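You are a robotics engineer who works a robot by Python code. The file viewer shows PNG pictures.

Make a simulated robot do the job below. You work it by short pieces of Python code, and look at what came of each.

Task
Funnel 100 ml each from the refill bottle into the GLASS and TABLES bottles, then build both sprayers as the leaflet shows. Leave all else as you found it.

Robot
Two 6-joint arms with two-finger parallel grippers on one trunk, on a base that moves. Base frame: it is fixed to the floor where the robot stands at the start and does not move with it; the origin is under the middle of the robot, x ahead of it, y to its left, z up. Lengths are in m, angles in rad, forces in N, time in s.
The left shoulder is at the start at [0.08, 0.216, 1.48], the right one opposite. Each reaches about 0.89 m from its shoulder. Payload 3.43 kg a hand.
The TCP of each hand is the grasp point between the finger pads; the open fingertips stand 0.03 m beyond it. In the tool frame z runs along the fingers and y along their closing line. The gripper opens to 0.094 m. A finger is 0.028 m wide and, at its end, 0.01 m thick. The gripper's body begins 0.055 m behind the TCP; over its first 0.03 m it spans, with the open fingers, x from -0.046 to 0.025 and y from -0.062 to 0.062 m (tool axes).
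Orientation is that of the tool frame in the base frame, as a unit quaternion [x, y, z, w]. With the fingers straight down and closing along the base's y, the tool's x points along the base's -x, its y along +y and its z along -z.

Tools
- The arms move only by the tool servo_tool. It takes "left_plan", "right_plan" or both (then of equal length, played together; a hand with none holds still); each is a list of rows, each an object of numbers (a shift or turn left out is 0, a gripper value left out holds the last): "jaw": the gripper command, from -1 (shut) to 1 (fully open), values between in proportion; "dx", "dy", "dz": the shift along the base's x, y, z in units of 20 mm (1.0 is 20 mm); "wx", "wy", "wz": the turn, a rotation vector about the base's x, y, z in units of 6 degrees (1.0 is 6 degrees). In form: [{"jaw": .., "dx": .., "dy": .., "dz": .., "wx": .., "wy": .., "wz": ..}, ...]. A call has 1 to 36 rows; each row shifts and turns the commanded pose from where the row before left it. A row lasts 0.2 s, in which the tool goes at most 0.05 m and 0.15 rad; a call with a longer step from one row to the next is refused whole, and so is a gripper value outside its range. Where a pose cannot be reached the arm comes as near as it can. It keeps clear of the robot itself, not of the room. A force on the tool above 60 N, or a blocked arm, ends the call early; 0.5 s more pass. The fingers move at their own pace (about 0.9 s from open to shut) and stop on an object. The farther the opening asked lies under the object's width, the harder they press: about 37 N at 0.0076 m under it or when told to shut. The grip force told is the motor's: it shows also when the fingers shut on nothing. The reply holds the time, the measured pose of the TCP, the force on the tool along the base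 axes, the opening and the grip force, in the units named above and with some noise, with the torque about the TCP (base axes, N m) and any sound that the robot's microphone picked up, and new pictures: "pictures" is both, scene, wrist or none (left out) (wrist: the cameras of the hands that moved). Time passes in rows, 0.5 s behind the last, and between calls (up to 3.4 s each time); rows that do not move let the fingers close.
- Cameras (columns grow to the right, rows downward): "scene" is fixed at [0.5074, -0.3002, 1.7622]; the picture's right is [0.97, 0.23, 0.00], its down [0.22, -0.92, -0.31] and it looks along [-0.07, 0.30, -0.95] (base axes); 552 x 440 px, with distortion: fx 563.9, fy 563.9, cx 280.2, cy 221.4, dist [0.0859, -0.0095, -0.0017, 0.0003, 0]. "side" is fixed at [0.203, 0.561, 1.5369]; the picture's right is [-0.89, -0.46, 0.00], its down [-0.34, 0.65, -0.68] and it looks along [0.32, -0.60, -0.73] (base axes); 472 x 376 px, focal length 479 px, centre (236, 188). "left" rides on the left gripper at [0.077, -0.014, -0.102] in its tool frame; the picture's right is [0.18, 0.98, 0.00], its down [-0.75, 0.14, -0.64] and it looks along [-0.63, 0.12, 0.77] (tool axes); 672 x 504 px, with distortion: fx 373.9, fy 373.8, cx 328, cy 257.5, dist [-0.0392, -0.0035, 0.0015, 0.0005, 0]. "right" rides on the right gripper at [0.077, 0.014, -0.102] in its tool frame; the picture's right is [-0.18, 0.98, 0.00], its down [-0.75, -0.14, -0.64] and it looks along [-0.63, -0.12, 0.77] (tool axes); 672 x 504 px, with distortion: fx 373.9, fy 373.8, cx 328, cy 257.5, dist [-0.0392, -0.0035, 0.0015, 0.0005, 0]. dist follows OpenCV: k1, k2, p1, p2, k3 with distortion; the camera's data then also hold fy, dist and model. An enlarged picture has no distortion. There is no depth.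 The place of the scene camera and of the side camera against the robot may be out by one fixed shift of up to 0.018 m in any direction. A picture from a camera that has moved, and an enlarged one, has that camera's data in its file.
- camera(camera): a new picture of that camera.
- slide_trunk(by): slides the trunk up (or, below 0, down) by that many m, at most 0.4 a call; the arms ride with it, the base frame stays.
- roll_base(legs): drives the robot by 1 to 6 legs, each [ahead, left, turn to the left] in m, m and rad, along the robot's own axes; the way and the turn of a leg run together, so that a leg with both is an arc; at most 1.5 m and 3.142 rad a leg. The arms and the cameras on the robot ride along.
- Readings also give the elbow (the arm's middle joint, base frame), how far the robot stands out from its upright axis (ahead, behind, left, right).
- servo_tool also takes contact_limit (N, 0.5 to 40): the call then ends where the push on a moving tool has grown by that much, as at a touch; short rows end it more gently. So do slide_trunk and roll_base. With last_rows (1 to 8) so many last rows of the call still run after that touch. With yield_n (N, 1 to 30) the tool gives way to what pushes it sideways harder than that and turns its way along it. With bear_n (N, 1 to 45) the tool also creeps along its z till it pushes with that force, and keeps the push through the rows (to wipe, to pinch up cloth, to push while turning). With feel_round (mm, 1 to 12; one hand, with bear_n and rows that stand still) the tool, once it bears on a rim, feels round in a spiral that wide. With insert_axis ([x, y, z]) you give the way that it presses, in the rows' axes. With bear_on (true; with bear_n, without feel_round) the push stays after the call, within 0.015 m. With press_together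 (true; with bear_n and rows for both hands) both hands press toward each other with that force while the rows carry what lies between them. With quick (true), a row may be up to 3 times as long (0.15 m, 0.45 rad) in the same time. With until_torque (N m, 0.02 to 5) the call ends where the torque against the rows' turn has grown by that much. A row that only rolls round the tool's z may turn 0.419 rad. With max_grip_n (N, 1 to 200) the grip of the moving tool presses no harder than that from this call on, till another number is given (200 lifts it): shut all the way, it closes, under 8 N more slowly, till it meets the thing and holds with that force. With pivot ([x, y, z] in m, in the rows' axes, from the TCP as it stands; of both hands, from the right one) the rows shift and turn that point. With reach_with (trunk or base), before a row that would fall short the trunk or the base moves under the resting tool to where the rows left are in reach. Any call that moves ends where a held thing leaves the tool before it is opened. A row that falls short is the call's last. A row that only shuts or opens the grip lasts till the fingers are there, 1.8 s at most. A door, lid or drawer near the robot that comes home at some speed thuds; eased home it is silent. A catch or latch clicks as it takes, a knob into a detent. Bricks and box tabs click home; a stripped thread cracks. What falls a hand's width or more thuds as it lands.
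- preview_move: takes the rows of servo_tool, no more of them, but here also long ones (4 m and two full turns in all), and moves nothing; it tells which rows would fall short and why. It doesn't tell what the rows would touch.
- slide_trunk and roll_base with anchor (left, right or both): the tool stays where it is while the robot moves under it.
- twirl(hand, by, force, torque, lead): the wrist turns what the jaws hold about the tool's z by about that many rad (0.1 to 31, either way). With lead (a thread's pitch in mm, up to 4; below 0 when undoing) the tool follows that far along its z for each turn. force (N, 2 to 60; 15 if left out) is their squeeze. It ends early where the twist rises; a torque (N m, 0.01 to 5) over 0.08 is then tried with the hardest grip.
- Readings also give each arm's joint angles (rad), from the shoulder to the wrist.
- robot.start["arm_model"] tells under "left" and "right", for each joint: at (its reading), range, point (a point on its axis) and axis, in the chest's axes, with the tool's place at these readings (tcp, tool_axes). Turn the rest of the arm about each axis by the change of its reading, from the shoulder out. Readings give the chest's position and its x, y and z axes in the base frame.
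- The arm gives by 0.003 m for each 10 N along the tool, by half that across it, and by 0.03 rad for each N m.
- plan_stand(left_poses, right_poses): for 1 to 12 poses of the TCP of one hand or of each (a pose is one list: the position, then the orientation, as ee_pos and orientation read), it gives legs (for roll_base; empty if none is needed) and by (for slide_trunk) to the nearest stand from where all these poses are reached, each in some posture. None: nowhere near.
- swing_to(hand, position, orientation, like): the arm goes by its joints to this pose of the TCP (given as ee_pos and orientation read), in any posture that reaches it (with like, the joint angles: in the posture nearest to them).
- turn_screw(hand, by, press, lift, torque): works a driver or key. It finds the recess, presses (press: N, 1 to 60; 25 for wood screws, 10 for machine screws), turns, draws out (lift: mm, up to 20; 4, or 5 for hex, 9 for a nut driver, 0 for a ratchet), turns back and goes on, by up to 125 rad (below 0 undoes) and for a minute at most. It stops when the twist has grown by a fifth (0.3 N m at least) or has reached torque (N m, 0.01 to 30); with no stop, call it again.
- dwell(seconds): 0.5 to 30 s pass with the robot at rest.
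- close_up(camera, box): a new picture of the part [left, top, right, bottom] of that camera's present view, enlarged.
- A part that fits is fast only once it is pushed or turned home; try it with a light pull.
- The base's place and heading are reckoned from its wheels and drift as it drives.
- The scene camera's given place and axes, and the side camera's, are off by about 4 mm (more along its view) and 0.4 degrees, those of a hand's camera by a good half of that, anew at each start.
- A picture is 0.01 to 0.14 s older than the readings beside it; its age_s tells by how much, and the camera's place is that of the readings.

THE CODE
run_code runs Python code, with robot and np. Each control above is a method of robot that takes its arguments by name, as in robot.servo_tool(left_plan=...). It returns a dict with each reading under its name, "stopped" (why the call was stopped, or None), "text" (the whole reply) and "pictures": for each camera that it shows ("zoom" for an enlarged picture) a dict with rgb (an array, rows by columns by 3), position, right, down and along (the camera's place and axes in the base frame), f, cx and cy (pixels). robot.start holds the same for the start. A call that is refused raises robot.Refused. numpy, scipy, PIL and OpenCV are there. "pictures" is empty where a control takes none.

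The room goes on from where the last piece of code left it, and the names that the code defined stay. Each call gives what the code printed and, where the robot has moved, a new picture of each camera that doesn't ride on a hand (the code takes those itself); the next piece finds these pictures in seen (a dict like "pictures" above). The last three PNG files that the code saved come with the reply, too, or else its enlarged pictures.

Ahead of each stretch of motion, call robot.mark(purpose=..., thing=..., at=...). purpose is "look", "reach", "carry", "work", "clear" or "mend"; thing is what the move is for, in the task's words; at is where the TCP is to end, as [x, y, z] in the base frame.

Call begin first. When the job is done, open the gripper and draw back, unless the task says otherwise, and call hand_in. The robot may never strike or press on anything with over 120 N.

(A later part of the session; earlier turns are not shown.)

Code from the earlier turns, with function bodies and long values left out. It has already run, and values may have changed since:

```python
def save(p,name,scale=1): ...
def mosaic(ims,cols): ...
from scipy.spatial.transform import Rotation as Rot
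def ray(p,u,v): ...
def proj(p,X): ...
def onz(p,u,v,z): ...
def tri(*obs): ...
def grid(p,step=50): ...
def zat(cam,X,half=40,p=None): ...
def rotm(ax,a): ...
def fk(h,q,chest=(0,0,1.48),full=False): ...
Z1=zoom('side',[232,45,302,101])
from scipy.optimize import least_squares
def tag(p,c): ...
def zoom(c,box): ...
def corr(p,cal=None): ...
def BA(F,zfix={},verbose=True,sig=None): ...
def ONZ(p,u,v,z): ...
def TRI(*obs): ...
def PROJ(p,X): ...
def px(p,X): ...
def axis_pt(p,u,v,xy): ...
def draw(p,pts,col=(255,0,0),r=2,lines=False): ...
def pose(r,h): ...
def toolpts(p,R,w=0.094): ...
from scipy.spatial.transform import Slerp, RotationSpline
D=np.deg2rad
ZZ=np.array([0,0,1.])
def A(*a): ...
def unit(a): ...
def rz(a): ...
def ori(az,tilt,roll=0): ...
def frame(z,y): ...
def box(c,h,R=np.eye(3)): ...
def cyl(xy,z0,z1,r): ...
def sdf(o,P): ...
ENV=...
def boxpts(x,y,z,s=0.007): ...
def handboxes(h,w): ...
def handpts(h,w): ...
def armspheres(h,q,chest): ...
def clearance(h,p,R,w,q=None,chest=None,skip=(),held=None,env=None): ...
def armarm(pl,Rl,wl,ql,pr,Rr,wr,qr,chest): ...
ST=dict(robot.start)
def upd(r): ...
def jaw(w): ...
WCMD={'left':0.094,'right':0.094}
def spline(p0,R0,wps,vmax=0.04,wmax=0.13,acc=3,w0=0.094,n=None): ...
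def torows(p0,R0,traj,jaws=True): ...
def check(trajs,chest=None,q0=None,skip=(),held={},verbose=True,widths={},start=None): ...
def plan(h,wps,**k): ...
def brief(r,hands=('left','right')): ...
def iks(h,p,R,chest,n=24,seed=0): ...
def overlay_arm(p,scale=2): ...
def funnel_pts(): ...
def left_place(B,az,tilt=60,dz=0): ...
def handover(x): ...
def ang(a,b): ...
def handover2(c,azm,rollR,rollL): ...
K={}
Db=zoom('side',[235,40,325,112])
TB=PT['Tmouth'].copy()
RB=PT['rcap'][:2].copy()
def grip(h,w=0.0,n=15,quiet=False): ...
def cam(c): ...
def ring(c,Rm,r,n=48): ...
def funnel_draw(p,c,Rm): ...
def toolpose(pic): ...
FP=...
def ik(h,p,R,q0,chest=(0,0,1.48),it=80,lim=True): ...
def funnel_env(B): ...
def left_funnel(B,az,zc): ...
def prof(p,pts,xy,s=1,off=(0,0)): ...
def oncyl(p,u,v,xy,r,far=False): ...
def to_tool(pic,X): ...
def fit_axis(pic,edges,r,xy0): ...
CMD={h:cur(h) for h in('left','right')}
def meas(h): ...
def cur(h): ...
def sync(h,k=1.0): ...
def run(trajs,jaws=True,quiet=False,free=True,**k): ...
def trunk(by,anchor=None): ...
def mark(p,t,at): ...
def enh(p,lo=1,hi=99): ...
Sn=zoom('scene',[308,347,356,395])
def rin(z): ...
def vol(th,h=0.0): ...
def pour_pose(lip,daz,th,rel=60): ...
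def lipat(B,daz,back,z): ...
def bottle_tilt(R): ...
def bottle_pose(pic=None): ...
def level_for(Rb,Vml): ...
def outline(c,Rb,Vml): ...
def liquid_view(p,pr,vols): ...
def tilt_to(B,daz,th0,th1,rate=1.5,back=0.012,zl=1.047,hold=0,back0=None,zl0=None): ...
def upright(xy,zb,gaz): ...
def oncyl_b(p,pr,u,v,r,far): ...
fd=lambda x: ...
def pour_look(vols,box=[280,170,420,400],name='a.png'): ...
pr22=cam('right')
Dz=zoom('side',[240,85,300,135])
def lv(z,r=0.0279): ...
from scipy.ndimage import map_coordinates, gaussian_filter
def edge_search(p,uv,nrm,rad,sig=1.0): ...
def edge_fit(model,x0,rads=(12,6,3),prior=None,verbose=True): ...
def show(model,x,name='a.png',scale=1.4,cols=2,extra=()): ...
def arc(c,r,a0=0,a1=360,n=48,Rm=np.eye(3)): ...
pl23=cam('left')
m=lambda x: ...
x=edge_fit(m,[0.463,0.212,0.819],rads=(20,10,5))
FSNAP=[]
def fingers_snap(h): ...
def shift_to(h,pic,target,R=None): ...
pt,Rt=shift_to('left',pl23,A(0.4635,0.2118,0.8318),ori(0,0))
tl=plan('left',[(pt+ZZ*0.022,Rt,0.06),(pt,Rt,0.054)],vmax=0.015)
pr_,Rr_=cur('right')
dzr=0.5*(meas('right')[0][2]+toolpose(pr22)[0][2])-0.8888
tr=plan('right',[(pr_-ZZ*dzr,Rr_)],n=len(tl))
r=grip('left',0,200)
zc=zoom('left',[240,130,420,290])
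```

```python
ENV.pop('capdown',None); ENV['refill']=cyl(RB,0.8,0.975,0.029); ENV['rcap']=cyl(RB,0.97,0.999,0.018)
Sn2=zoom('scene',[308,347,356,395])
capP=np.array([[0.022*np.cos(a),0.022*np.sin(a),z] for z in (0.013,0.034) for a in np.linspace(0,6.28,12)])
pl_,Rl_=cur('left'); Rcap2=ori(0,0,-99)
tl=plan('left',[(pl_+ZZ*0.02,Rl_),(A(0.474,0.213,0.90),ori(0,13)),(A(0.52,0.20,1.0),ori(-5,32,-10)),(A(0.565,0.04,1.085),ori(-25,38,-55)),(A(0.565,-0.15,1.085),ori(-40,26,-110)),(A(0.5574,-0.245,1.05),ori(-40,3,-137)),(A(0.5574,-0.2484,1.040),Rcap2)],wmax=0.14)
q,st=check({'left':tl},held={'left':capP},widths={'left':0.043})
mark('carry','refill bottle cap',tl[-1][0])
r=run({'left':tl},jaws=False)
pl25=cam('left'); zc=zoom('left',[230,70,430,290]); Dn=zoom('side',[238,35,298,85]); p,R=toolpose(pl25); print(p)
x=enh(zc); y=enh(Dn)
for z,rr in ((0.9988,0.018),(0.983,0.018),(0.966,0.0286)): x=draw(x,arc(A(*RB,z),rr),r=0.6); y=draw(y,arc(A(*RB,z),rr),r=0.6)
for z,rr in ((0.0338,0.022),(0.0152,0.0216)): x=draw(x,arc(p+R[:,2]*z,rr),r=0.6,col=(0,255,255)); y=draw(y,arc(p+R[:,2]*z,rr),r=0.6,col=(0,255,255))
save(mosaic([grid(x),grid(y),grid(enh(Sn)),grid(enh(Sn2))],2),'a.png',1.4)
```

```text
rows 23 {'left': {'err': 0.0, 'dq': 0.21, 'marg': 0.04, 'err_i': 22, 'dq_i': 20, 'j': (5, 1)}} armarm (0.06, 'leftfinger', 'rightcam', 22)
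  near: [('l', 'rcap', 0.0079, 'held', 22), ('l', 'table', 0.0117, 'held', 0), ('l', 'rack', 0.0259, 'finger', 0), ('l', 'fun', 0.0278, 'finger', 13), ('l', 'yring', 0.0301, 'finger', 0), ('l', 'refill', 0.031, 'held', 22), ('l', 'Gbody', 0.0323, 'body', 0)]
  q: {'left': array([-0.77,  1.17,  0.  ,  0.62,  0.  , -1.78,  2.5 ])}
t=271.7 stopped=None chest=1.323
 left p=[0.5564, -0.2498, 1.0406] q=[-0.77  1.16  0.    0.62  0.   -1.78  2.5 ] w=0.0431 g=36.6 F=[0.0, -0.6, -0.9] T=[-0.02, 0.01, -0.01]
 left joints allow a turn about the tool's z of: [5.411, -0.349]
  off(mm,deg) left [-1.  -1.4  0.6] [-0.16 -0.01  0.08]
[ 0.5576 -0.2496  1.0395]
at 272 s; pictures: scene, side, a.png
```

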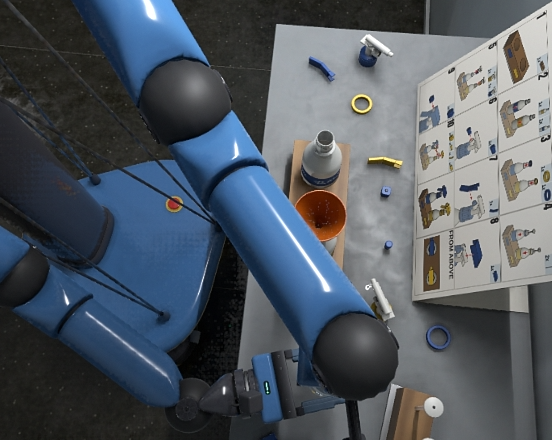

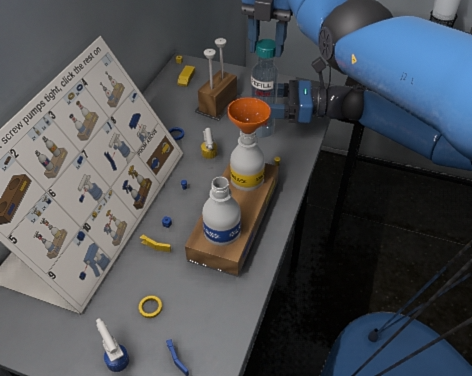

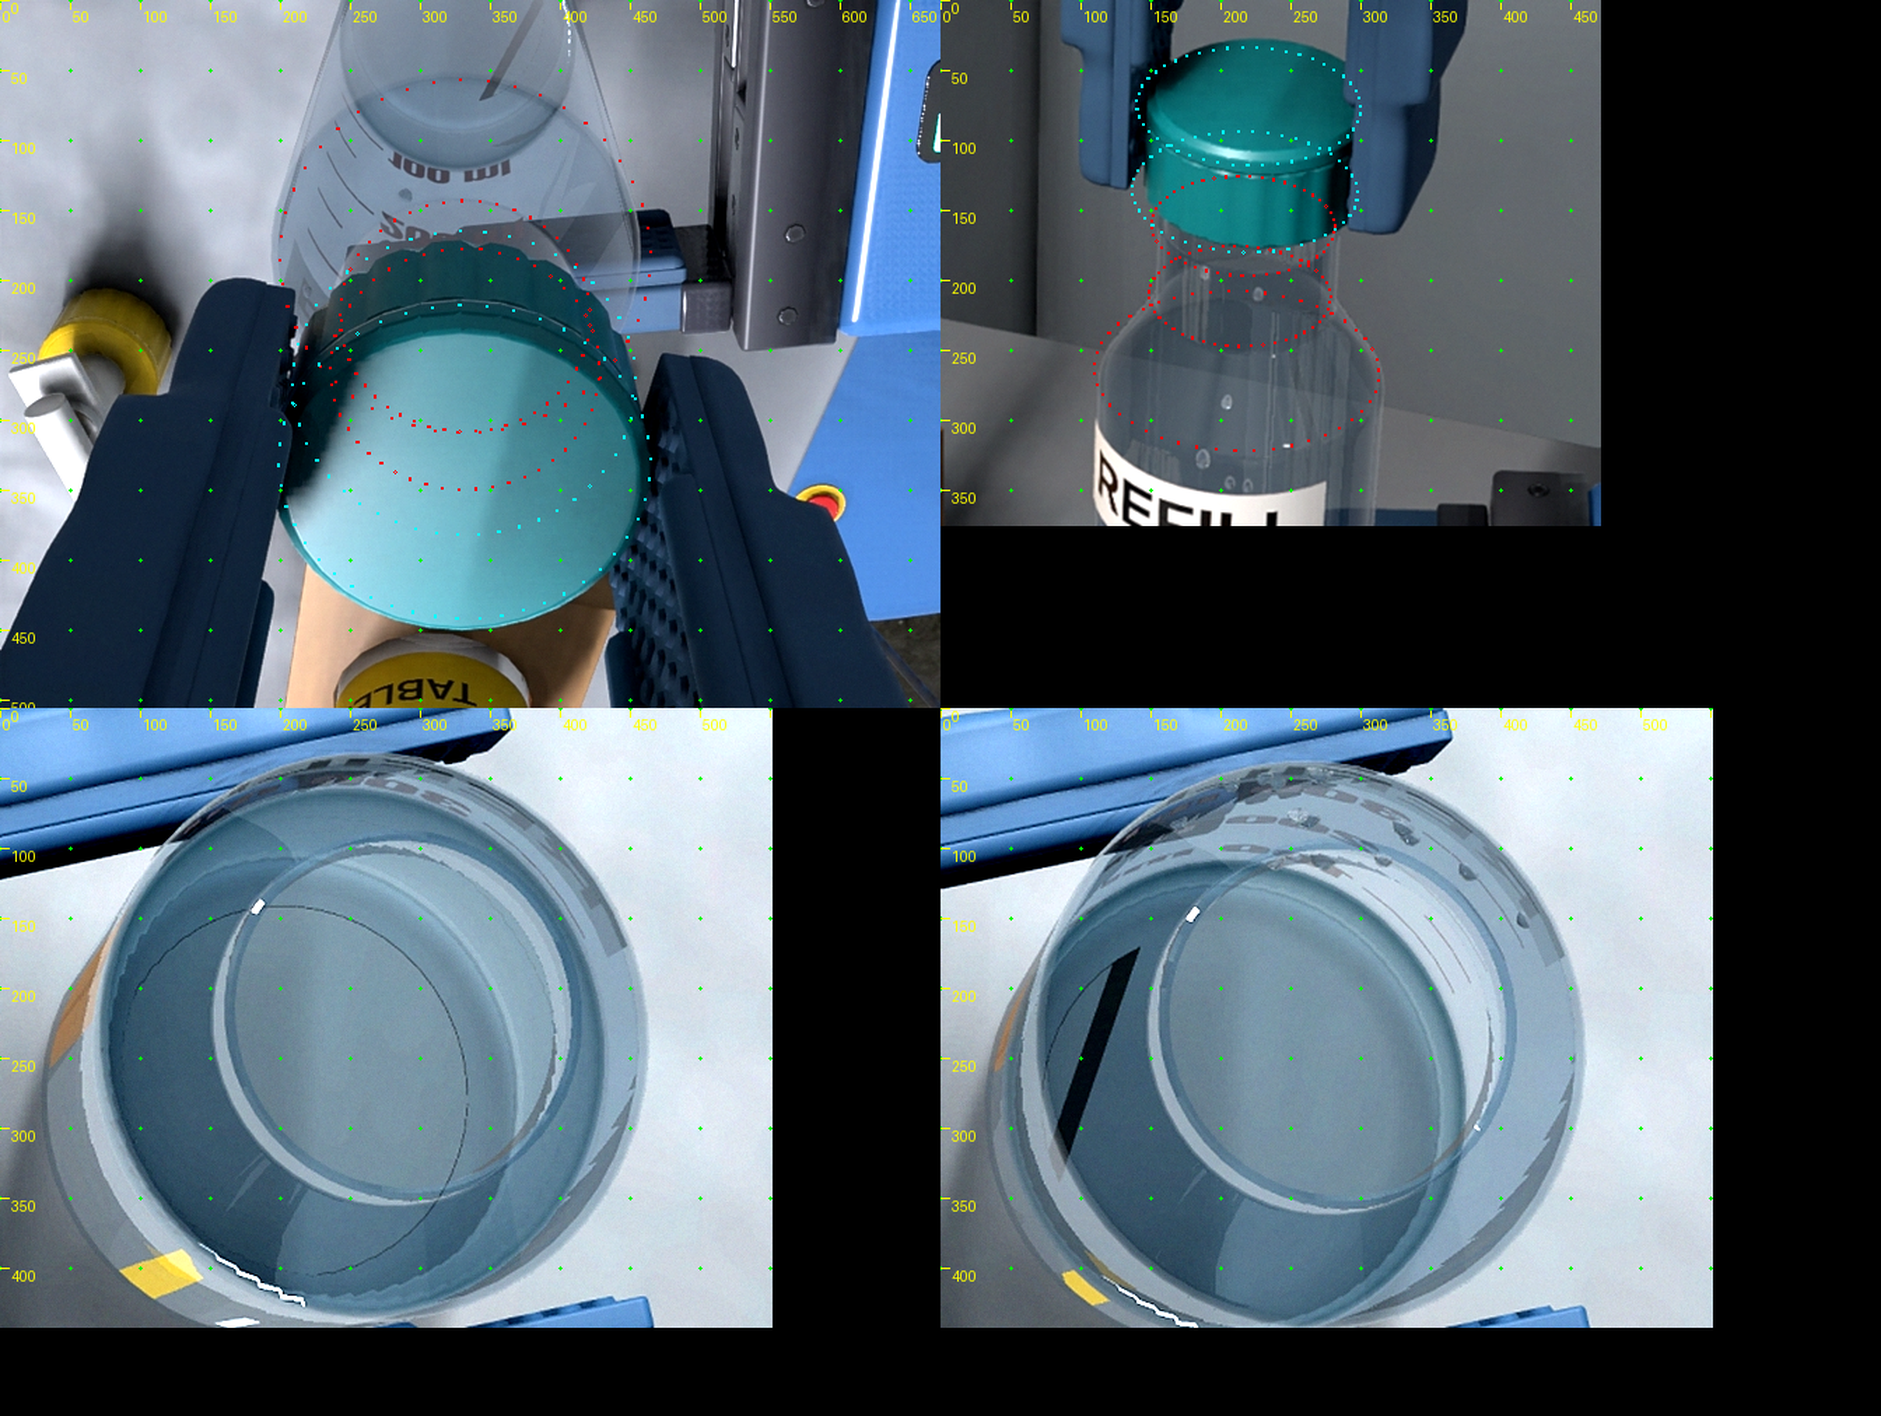

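```python
mark('work','refill bottle cap',A(*RB,1.0163))
pl_,Rl_=cur('left')
r=run({'left':[(pl_+A(0.0002,-0.0003,-d),Rl_,0) for d in (0.004,0.008,0.011,0.014,0.017,0.020,0.023)]},jaws=False,contact_limit=6)
brief(r,['right'])
Dn=zoom('side',[238,35,298,85]); save(enh(Dn),'a.png',1.5)
```

```text
t=273.9 stopped=stopped in row 7 (left hand): the force on the tool changed by as much as was asked; the commanded pose now lies on the row's line, as far along as the tool got chest=1.323
 left p=[0.5571, -0.2472, 1.0217] q=[-0.77  1.15  0.    0.59  0.   -1.74  2.5 ] w=0.0431 g=36.9 F=[-0.3, -0.5, -0.5] T=[0.0, 0.06, 0.01]
 left joints allow a turn about the tool's z of: [5.411, -0.524]
 stopped in row 7 (left hand): the force on the tool changed by as much as was asked; the commanded pose now lies on the row's line, as far along as the tool got
  off(mm,deg) left [-0.2  1.9  4.5] [-0.04  0.08  0.06]
t=273.9 stopped=stopped in row 7 (left hand): the force on the tool changed by as much as was asked; the commanded pose now lies on the row's line, as far along as the tool got chest=1.323
 right p=[0.5567, -0.2488, 0.8871] q=[ 0.39 -0.09  0.    1.56  1.67 -0.83  1.42] w=0.0621 g=35.6 F=[0.1, -0.2, 1.4] T=[0.03, -0.05, -0.03]
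 left joints allow a turn about the tool's z of: [5.411, -0.524]
 stopped in row 7 (left hand): the force on the tool changed by as much as was asked; the commanded pose now lies on the row's line, as far along as the tool got
at 274 s; pictures: scene, side, a.png
```

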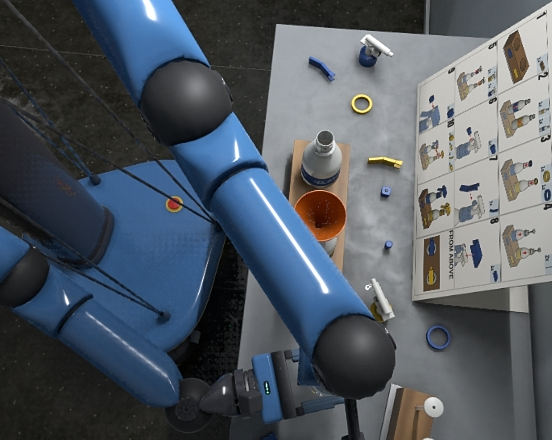

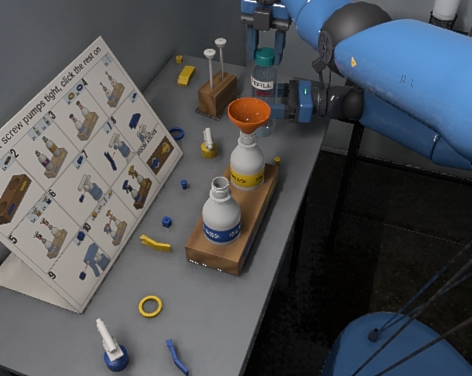

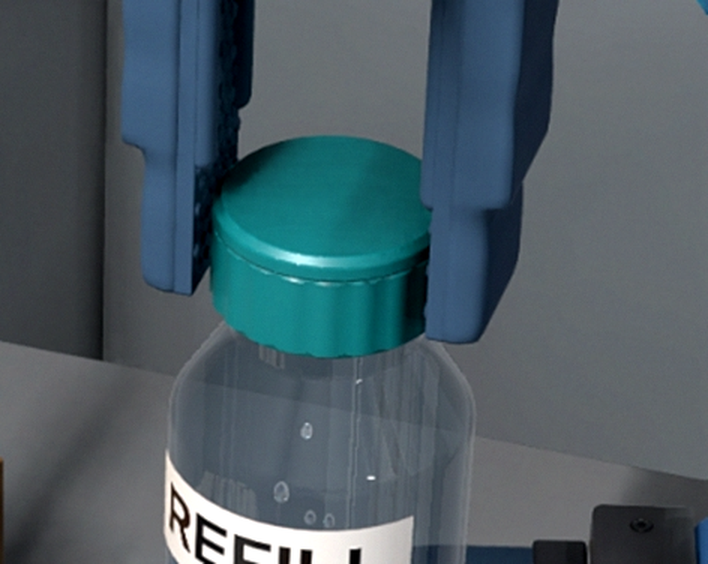

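```python
def roll_rows(total,step=0.3,ramp=2):
    n=int(np.ceil(abs(total)/step))+ramp-1; v=np.minimum(1,np.minimum(np.arange(n)+1,n-np.arange(n))/ramp); v=v/v.sum()*total
    return [{'wz':float(x/D(6))} for x in v]
r=upd(robot.servo_tool(left_plan=roll_rows(-5.2,0.28),bear_n=6,until_torque=0.6)); brief(r); sync('left')
```

```text
t=278.3 stopped=None chest=1.323
 left p=[0.5577, -0.2476, 1.0197] q=[-0.77  1.14  0.    0.6   0.   -1.74 -2.69] w=0.0431 g=36.4 F=[-0.5, -0.1, 4.0] T=[-0.07, 0.0, 0.02]
 right p=[0.5568, -0.2487, 0.887] q=[ 0.39 -0.09  0.    1.56  1.67 -0.83  1.42] w=0.0621 g=35.5 F=[1.1, 0.9, 1.1] T=[0.01, 0.06, 0.0]
 left joints allow a turn about the tool's z of: [0.175, -5.585]
at 278 s; pictures: scene, side
```

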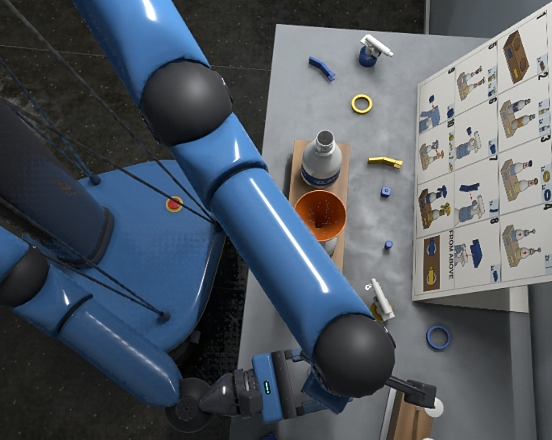

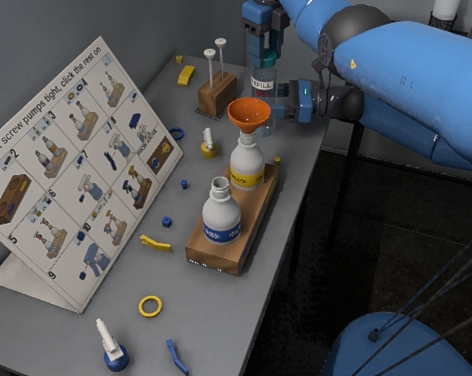

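```python
r=upd(robot.twirl(hand='left',by=7,force=25,torque=0.8,lead=3)); brief(r); sync('left')
Dn=zoom('side',[235,40,325,112]); pl26=cam('left'); pr26=cam('right')
save(mosaic([enh(Dn)['rgb'],enh(Db)['rgb'],pl26['rgb'],pr26['rgb']],2),'a.png',1.3)
```

```text
t=302.1 stopped=the twist at the wrist rose to the torque asked for chest=1.323
 left p=[0.558, -0.2476, 1.0158] q=[-0.77  1.14  0.    0.6  -0.   -1.73 -1.74] w=0.0657 g=0.0 F=[-0.1, 0.5, 0.1] mean=[0.19, 0.31, 0.22] T=[0.0, 0.01, 0.0]
 right p=[0.5573, -0.2493, 0.887] q=[ 0.39 -0.09  0.    1.56  1.67 -0.83  1.42] w=0.0610 g=32.2 F=[0.1, -0.2, 0.2] mean=[-0.59, -0.12, 0.29] T=[-0.02, 0.06, -0.01]
 fingers rolled: 2.356
 strokes: 3
at 302 s; pictures: scene, side, a.png
```

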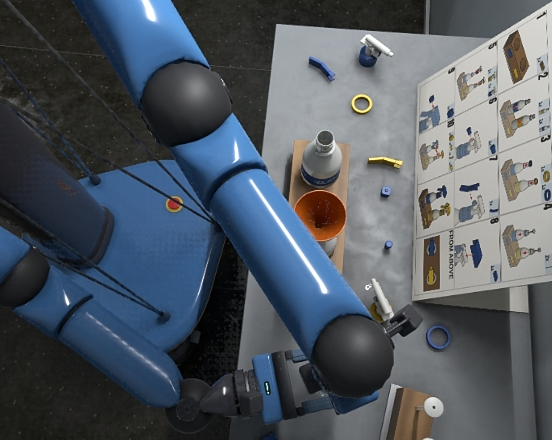

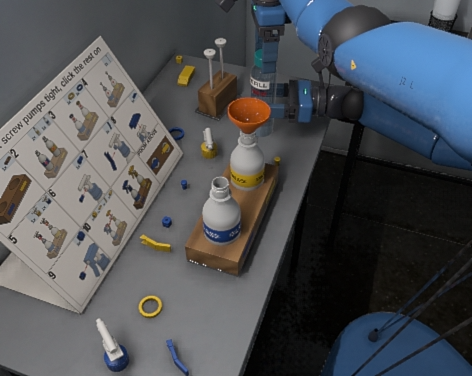

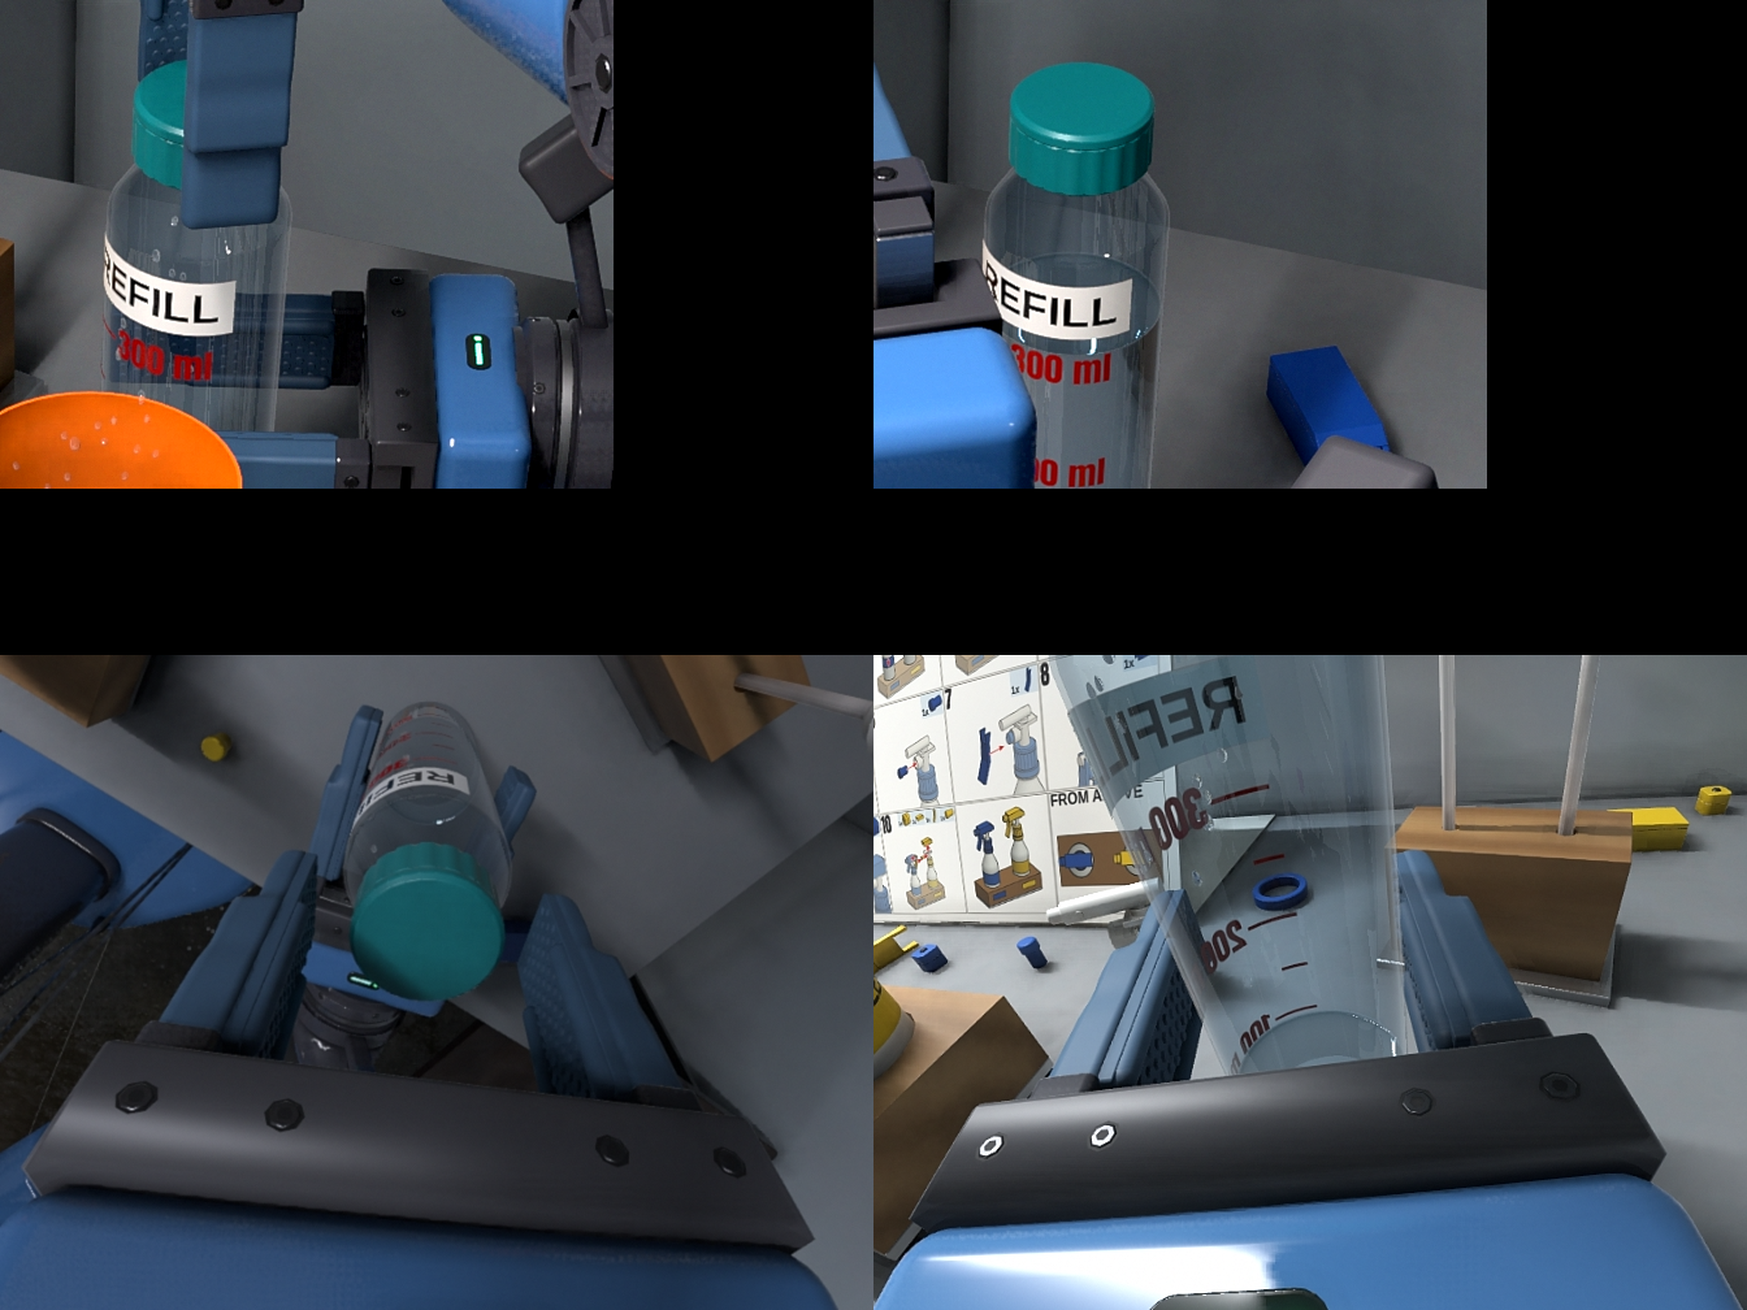

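```python
def run(trajs,jaws=True,quiet=False,free=True,**k):
    n=max(len(t) for t in trajs.values())
    T={h:list(t)+[t[-1]]*(n-len(t)) for h,t in trajs.items()}
    rows={h:torows(*cur(h),T[h],jaws) for h in T}; C0={h:cur(h) for h in T}
    for i in range(0,n,36):
        r=upd(robot.servo_tool(**{h+'_plan':rows[h][i:i+36] for h in T},**k))
        if r['stopped']: break
    if not quiet: brief(r,list(T))
    for h in T:
        if jaws: WCMD[h]=T[h][-1][2]
        CMD[h]=(T[h][-1][0].copy(),T[h][-1][1].copy()); p,R=meas(h)
        if not quiet: print('  off(mm,deg)',h,np.round((p-T[h][-1][0])*1000,1),np.round(np.rad2deg(Rot.from_matrix(R@T[h][-1][1].T).as_rotvec()),2))
        if r['stopped'] and 'row\'s line' in r['stopped'] and 'bear_n' not in k:
            P=np.array([C0[h][0]]+[t[0] for t in T[h]]); Q=np.vstack([np.linspace(a,b,20) for a,b in zip(P[:-1],P[1:])])
            j=np.linalg.norm(Q-p,axis=1).argmin(); CMD[h]=(Q[j],T[h][j//20][1].copy())
        elif r['stopped'] or 'bear_n' in k or 'yield_n' in k: sync(h)
        elif free: sync(h,0.3)
    return r
def brief(r,hands=('left','right')):
    s='t=%.1f stopped=%s chest=%.3f'%(r['time'],r['stopped'],r['chest position'][2])
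    for h in hands: s+='\n %s p=%s q=%s w=%.4f g=%.1f F=%s%s T=%s'%(h,r[h+'_ee_pos'],np.round(r[h+'_joint angles'],2),r[h+'_width'],r[h+'_gripper_force'],r[h+'_force'],(' mean='+str(r[h+'_mean force'])) if h+'_mean force' in r else '',r[h+'_wrist_torque'])
    known=set(robot.start)|{'left_mean force','right_mean force'}
    for k in r:
        if k not in known and 'joints allow' not in k: s+='\n %s: %s'%(k,r[k])
    extra=[l for l in r['text'].split('\n') if l.split(':')[0] not in r and l.strip() and not l.startswith('stopped in')]
    if extra: s+='\n '+' | '.join(extra)
    print(s)
ENV['rcap']=cyl(RB,0.97,1.0035,0.022)
K['l26_piston']=zoom('left',[110,30,222,114])
fL=(A(0.0,0,0.0105),ori(-45,60).T@rz(-45)); heldL=fL[0]+FP@fL[1].T
pTf,RTf=left_funnel(TB,-45,1.0145)
pl_,Rl_=cur('left'); print(np.rad2deg(Rot.from_matrix(Rl_@ori(0,0).T).as_rotvec()))
WCMD['left']=0.066; WCMD['right']=0.09
tl=plan('left',[(pl_+ZZ*0.03,Rl_),(A(0.53,-0.17,1.085),ori(-45,25,60),0.08),(A(0.47,-0.03,1.09),ori(-45,52,10),0.094),(pTf-RTf[:,2]*0.035+ZZ*0.028,RTf),(pTf,RTf)],wmax=0.14)
HC=A(0.545,-0.02,1.115); pHL,RHL,pHR,RHR,RfH=handover2(HC,70,1,-1)
pr_,Rr_=cur('right'); sl=Slerp([0,1],Rot.from_matrix([Rr_,RHR])); pRready=pHR-RHR[:,2]*0.065
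tr=plan('right',[(pr_-Rr_[:,2]*0.075+ZZ*0.005,Rr_),(A(0.455,-0.26,0.97),sl(0.3).as_matrix(),0.07),(A(0.455,-0.20,1.06),sl(0.75).as_matrix(),0.05)],n=len(tl))
q,st=check({'left':tl,'right':tr})
tl2=spline(pTf,RTf,[(pTf+ZZ*0.046,RTf),(A(0.52,-0.02,1.105),Slerp([0,1],Rot.from_matrix([RTf,RHL]))(0.4).as_matrix()),(pHL,RHL)],w0=0.07)
tr2=spline(*tr[-1][:2],[(pRready,RHR,0.04)],w0=0.05,n=len(tl2))
q2,st2=check({'left':tl2,'right':tr2},q0=q,held={'left':heldL},skip=('fun','fun2','Tfl'))
print(min(min(sdf(box(b_[0]+b_[1]@A(*[np.mean(x) for x in b[1:]]),[(x[1]-x[0])/2 for x in b[1:]],b_[1]),a_[0]+heldL@a_[1].T).min() for b in handboxes('right',b_[2])) for a_,b_ in zip(tl2,tr2)))
```

```text
[   0.4546   -0.6061 -144.1073]
rows 19 {'left': {'err': 0.0, 'dq': 0.21, 'marg': 0.06, 'err_i': 18, 'dq_i': 2, 'j': (5, 6)}, 'right': {'err': 0.0, 'dq': 0.08, 'marg': 0.38, 'err_i': 18, 'dq_i': 4, 'j': (3, 18)}} armarm (0.057, 'leftfinger', 'rightfinger', 18)
  near: [('l', 'fun', 0.0098, 'finger', 17), ('l', 'rcap', 0.0108, 'finger', 0), ('r', 'refill', 0.0148, 'finger', 1), ('l', 'fun2', 0.0168, 'finger', 17), ('l', 'refill', 0.0238, 'finger', 0), ('r', 'rcap', 0.0371, 'finger', 10), ('r', 'bshroud', 0.0372, 'motor', 1)]
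  q: {'left': array([-0.43,  0.  ,  0.  ,  2.21,  0.32, -1.21, -0.3 ]), 'right': array([ 0.5 , -0.23,  0.  ,  2.18,  1.52, -1.27,  0.77])}
rows 16 {'left': {'err': 0.0, 'dq': 0.09, 'marg': 0.27, 'err_i': 15, 'j': (3, 2), 'dq_i': 1}, 'right': {'err': 0.0, 'dq': 0.02, 'marg': 0.25, 'err_i': 15, 'j': (3, 15), 'dq_i': 11}} armarm (0.0631, 'leftfinger', 'rightfinger', 1)
  near: [('l', 'Tneck', -0.0085, 'held', 0), ('l', 'Tsh', 0.0174, 'held', 0), ('l', 'Tbody', 0.0344, 'held', 0), ('l', 'Gneck', 0.0746, 'body', 0), ('r', 'rcap', 0.0874, 'finger', 0), ('r', 'refill', 0.0932, 'finger', 0), ('l', 'Gfl', 0.109, 'body', 15)]
  q: {'left': array([-0.21,  0.04,  0.  ,  2.14,  0.94, -0.87,  0.85]), 'right': array([ 0.3 , -0.12,  0.  ,  2.32,  1.33, -1.25,  0.66])}
0.041838372349417056
at 302 s; pictures: 358_zoom.png
```

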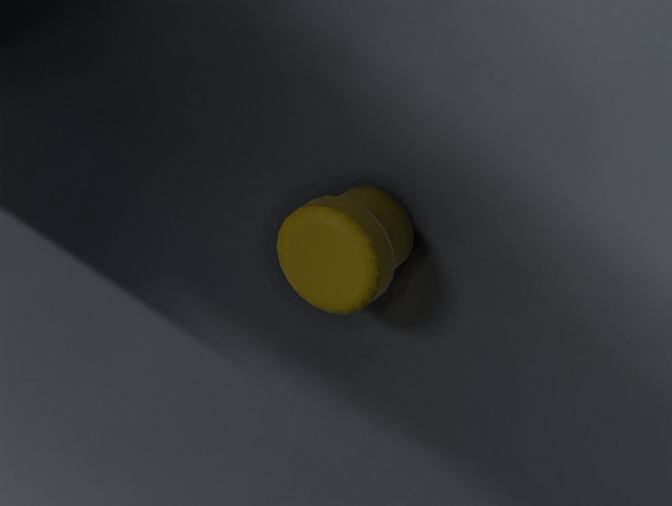

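```python
mark('clear','refill bottle',tr[-1][0])
r=grip('right',0.09,200,quiet=True)
mark('reach','funnel',pTf)
r=run({'left':tl,'right':tr})
pl27=cam('left'); Lz=zoom('left',[200,0,480,290]); Sz=zoom('scene',[280,175,360,255]); fingers_snap('right')
def m(x):
    c=A(x[0],x[1],x[2]); Rm=Rot.from_rotvec([x[3]*10,x[4]*10,0]).as_matrix()
    return [(Sz,arc(c+Rm[:,2]*0.005,0.0366,-20,120,Rm=Rm)),(Sz,arc(c+Rm[:,2]*0.005,0.0366,260,330,Rm=Rm)),(Lz,arc(c+Rm[:,2]*0.005,0.0366,70,200,Rm=Rm))]
x=[TB[0],TB[1],1.0145,0,0]
save(mosaic([grid(funnel_draw(i,A(*x[:3]),np.eye(3))) for i in (Lz,Sz)],2),'a.png',1.4)
print(to_tool(pl27,A(*x[:3])))
```

```text
t=305.5 stopped=None chest=1.323
 left p=[0.5272, -0.1643, 1.0869] q=[-0.69  0.67  0.    1.73  0.05 -1.94 -1.08] w=0.0806 g=0.0 F=[-0.4, 0.6, -0.2] T=[0.01, 0.0, 0.02]
 right p=[0.4642, -0.2723, 0.9327] q=[ 0.65 -0.27  0.    1.82  1.63 -1.15  1.27] w=0.0753 g=0.1 F=[0.5, 0.4, -0.4] T=[0.0, 0.01, -0.01]
 right hand out of reach, approached as far as the arm can: row 8 (row 8: the arm would meet the robot's body; short by 0.018 m and 0.087 rad)
  off(mm,deg) left [  38.  -121.4   67.2] [ 49.95  -6.49 -43.08]
  off(mm,deg) right [   9.2  -72.3 -127.3] [ 41.84  32.14 -11.49]
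[ 0.1172 -0.0727  0.0183]
at 305 s; pictures: scene, side, a.png
```

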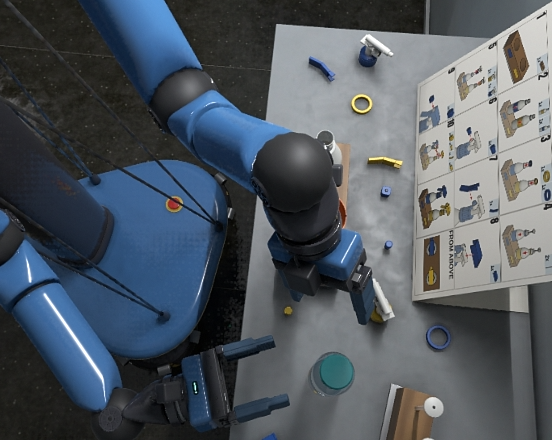

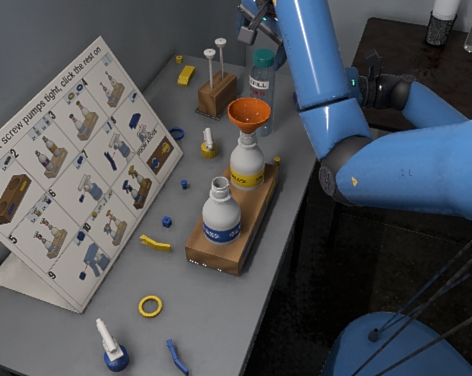

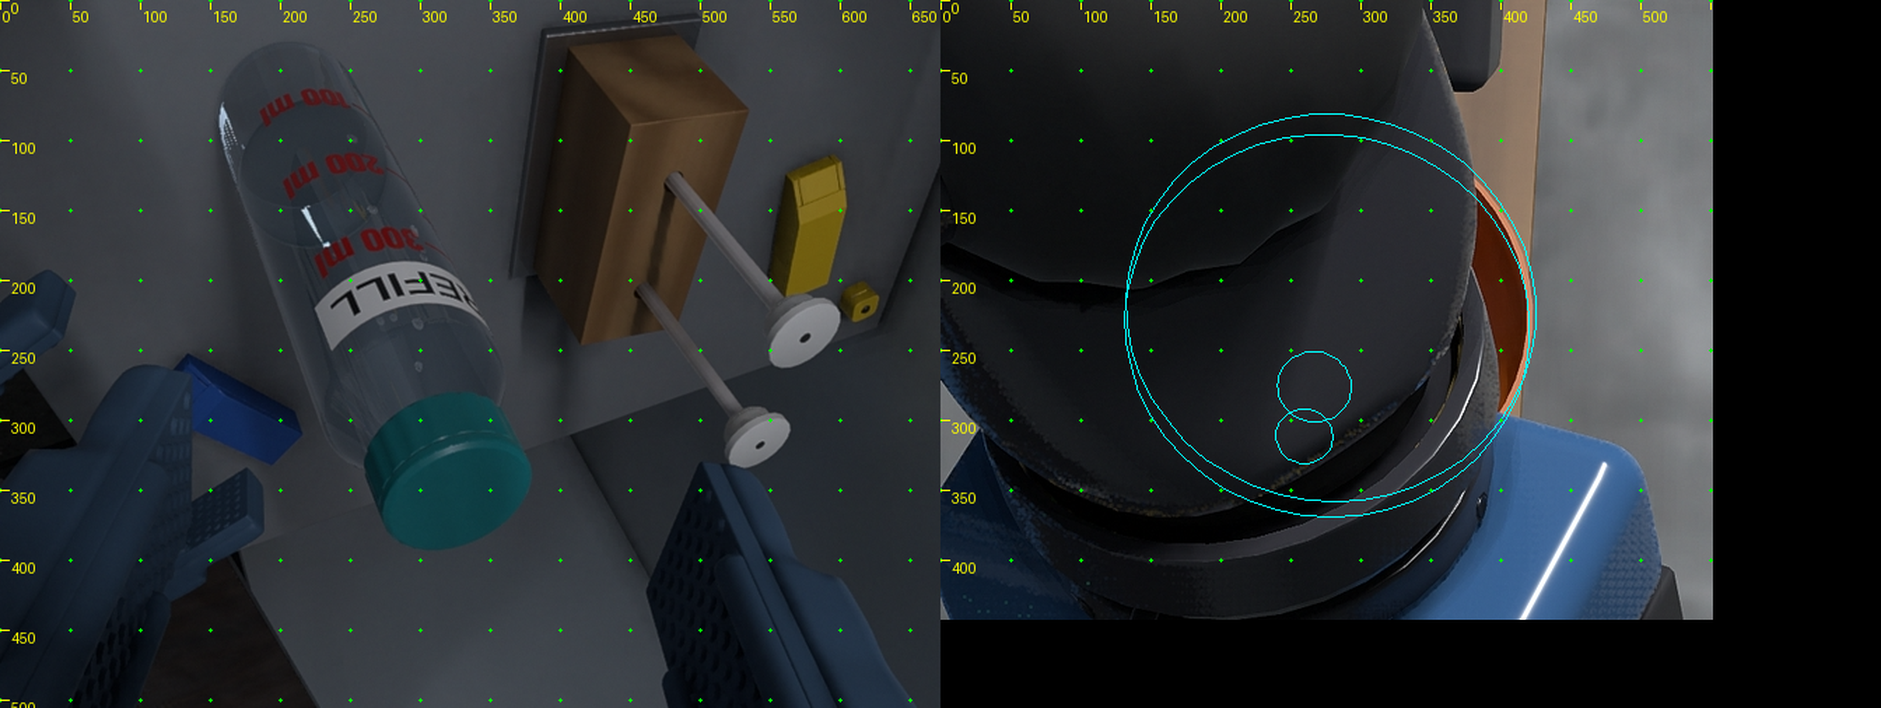

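```python
sync('left'); sync('right'); WCMD['left']=0.08; WCMD['right']=0.075
def preview(trajs,start=None):
    n=max(len(t) for t in trajs.values()); T={h:list(t)+[t[-1]]*(n-len(t)) for h,t in trajs.items()}
    st=int(np.ceil(n/36))
    rows={h+'_plan':torows(*cur(h),T[h][::-1][::st][::-1],False) for h in T}
    return robot.preview_move(**rows)['text']
_run2=run
def run(trajs,*a,pv=True,**k):
    if pv:
        t=preview(trajs)
        if 'every row is in reach' not in t: raise RuntimeError(t)
    r=_run2(trajs,*a,**k)
    if 'out of reach' in r['text']:
        for h in trajs: sync(h)
        raise RuntimeError('fell short')
    return r
tl=plan('left',[(A(0.47,-0.03,1.09),ori(-45,52,10),0.094),(pTf-RTf[:,2]*0.035+ZZ*0.028,RTf),(pTf,RTf)],wmax=0.14)
pr_,Rr_=cur('right'); sl=Slerp([0,1],Rot.from_matrix([Rr_,RHR]))
tr=plan('right',[(A(0.478,-0.235,1.02),sl(0.25).as_matrix(),0.05),(A(0.495,-0.21,1.07),sl(0.55).as_matrix(),0.04)],n=len(tl))
q,st=check({'left':tl,'right':tr}); print(preview({'left':tl,'right':tr}))
HC=A(0.56,-0.01,1.115); pHL,RHL,pHR,RHR,RfH=handover2(HC,70,1,-1); pRready=pHR-RHR[:,2]*0.065
tl2=spline(pTf,RTf,[(pTf+ZZ*0.046,RTf),(A(0.525,-0.015,1.105),Slerp([0,1],Rot.from_matrix([RTf,RHL]))(0.4).as_matrix()),(pHL,RHL)],w0=0.07)
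tr2=spline(*tr[-1][:2],[(pRready,RHR,0.04)],w0=0.04,n=len(tl2))
q2,st2=check({'left':tl2,'right':tr2},q0=q,held={'left':heldL},skip=('fun','fun2','Tfl')); print(preview({'left':tl+tl2,'right':tr+tr2}))
```

```text
rows 12 {'left': {'err': 0.0, 'dq': 0.17, 'marg': 0.05, 'err_i': 11, 'dq_i': 9, 'j': (5, 1)}, 'right': {'err': 0.0, 'dq': 0.06, 'marg': 0.44, 'err_i': 11, 'dq_i': 2, 'j': (3, 11)}} armarm (0.0778, 'leftfinger', 'rightfinger', 11)
  near: [('l', 'fun', 0.0098, 'finger', 10), ('l', 'fun2', 0.0168, 'finger', 10), ('r', 'rcap', 0.0192, 'finger', 3), ('r', 'refill', 0.0196, 'finger', 2), ('l', 'Tneck', 0.038, 'finger', 11), ('l', 'Tfl', 0.0508, 'finger', 11), ('r', 'table', 0.0842, 'motor', 0)]
  q: {'left': array([-0.44,  0.  ,  0.  ,  2.21,  0.32, -1.21, -0.3 ]), 'right': array([ 0.45, -0.14,  0.  ,  2.13,  1.48, -1.17,  1.  ])}
every row is in reach
rows 16 {'left': {'err': 0.0, 'dq': 0.09, 'marg': 0.27, 'err_i': 15, 'j': (3, 2), 'dq_i': 1}, 'right': {'err': 0.0, 'dq': 0.03, 'marg': 0.28, 'err_i': 15, 'j': (3, 15), 'dq_i': 2}} armarm (0.066, 'leftfinger', 'rightfinger', 2)
  near: [('l', 'Tneck', -0.0085, 'held', 0), ('l', 'Tsh', 0.0174, 'held', 0), ('l', 'Tbody', 0.0344, 'held', 0), ('r', 'rcap', 0.0652, 'finger', 0), ('r', 'refill', 0.0729, 'motor', 0), ('l', 'Gneck', 0.0746, 'body', 0), ('l', 'Gfl', 0.109, 'body', 15)]
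  q: {'left': array([-0.17,  0.08,  0.  ,  2.1 ,  0.98, -0.89,  0.82]), 'right': array([ 0.26, -0.09,  0.  ,  2.28,  1.3 , -1.22,  0.67])}
every row is in reach
at 305 s; pictures: scene, side
```

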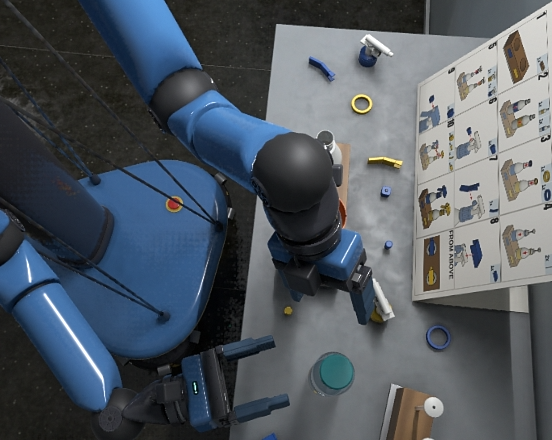

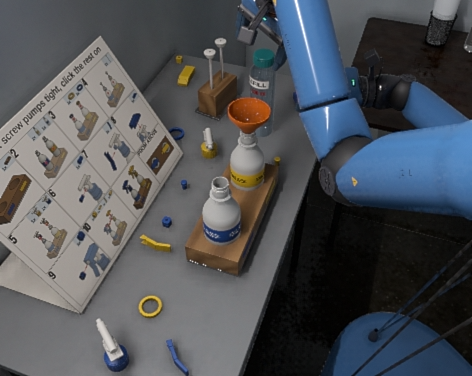

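```python
mark('reach','funnel',pTf)
r=run({'left':tl,'right':tr})
pl27=cam('left'); Lz=zoom('left',[200,0,480,290]); Sz=zoom('scene',[280,175,360,255])
x=A(TB[0],TB[1],1.0145)
save(mosaic([grid(funnel_draw(i,x,np.eye(3))) for i in (Lz,Sz)],2),'a.png',1.4)
print(to_tool(pl27,x))
```

```text
t=308.6 stopped=None chest=1.323
 left p=[0.4897, -0.0421, 1.0205] q=[-0.44 -0.    0.    2.22  0.32 -1.2  -0.3 ] w=0.0920 g=0.1 F=[0.0, 0.0, 0.4] T=[0.0, 0.02, -0.01]
 right p=[0.4946, -0.2098, 1.0672] q=[ 0.46 -0.14  0.    2.12  1.49 -1.18  1.  ] w=0.0403 g=0.0 F=[-0.5, 0.1, -0.3] T=[0.0, -0.02, 0.01]
  off(mm,deg) left [0.5 0.8 0.8] [-0.34 -0.32 -0.06]
  off(mm,deg) right [-0.4  0.2 -2.8] [0.11 0.13 0.04]
[-0.0001  0.0013  0.0121]
at 309 s; pictures: scene, side, a.png
```

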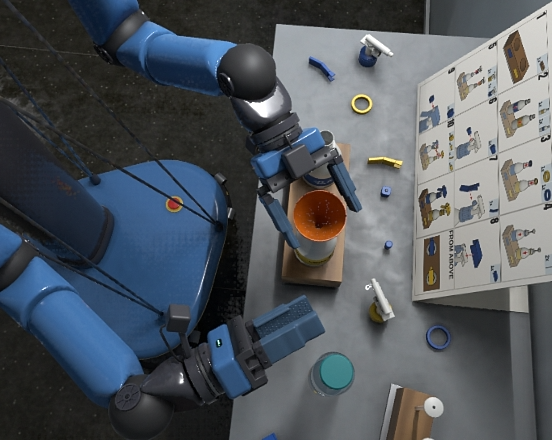

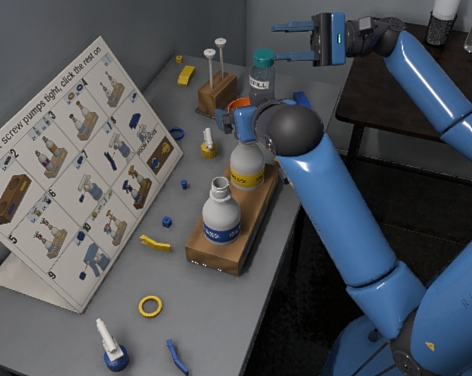

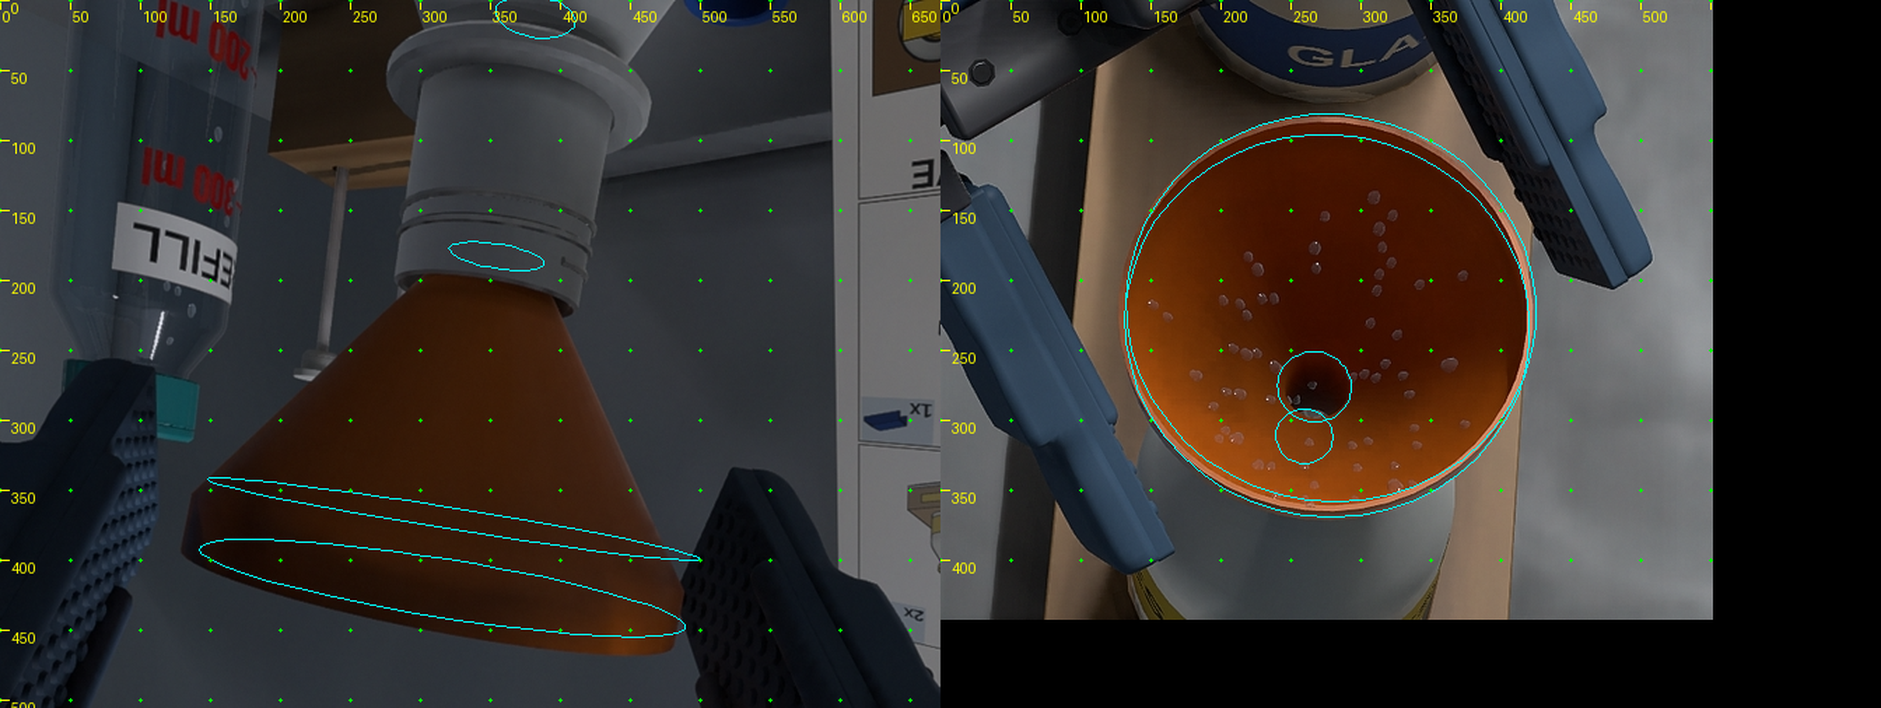

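```python
r=grip('left',0,12)
for k in('fun','fun2'): ENV.pop(k,None)
pl_,Rl_=cur('left')
tl2=plan('left',[(pl_+ZZ*0.046,Rl_),(A(0.525,-0.015,1.105),Slerp([0,1],Rot.from_matrix([RTf,RHL]))(0.4).as_matrix()),(pHL,RHL)])
tr2=plan('right',[(pRready,RHR,0.04)],n=len(tl2))
mark('carry','funnel',pHL)
r=run({'left':tl2,'right':tr2})
pl28=cam('left'); pr28=cam('right'); fingers_snap('right'); p,R=toolpose(pl28); Sz=zoom('scene',[290,110,420,240]); Lz=zoom('left',[200,0,480,290]); Rz=zoom('right',[200,0,440,200])
save(mosaic([grid(funnel_draw(i,p+R@fL[0],R@fL[1])) for i in (Lz,Sz,Rz,pr28)],2),'a.png',1.4)
```

```text
t=310.9 stopped=None chest=1.323
 left p=[0.4899, -0.0421, 1.0205] q=[-0.44 -0.    0.    2.22  0.32 -1.2  -0.3 ] w=0.0701 g=9.6 F=[-0.5, -0.2, -0.5] mean=[0.11, -0.06, 0.05] T=[-0.05, -0.05, -0.01]
t=314.6 stopped=None chest=1.323
 left p=[0.5539, -0.003, 1.1135] q=[-0.18  0.07  0.    2.1   0.97 -0.88  0.82] w=0.0700 g=9.8 F=[-0.1, 0.6, -0.6] T=[-0.05, 0.01, 0.01]
 right p=[0.486, -0.1318, 1.1154] q=[ 0.26 -0.09  0.    2.28  1.31 -1.22  0.67] w=0.0403 g=0.1 F=[0.1, 0.2, 0.0] T=[0.0, 0.01, -0.02]
  off(mm,deg) left [ 0.6 -1.  -1.5] [-0.02 -0.18  0.38]
  off(mm,deg) right [ 0.1 -0.6  0.4] [0.36 0.04 0.16]
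at 315 s; pictures: scene, side, a.png
```

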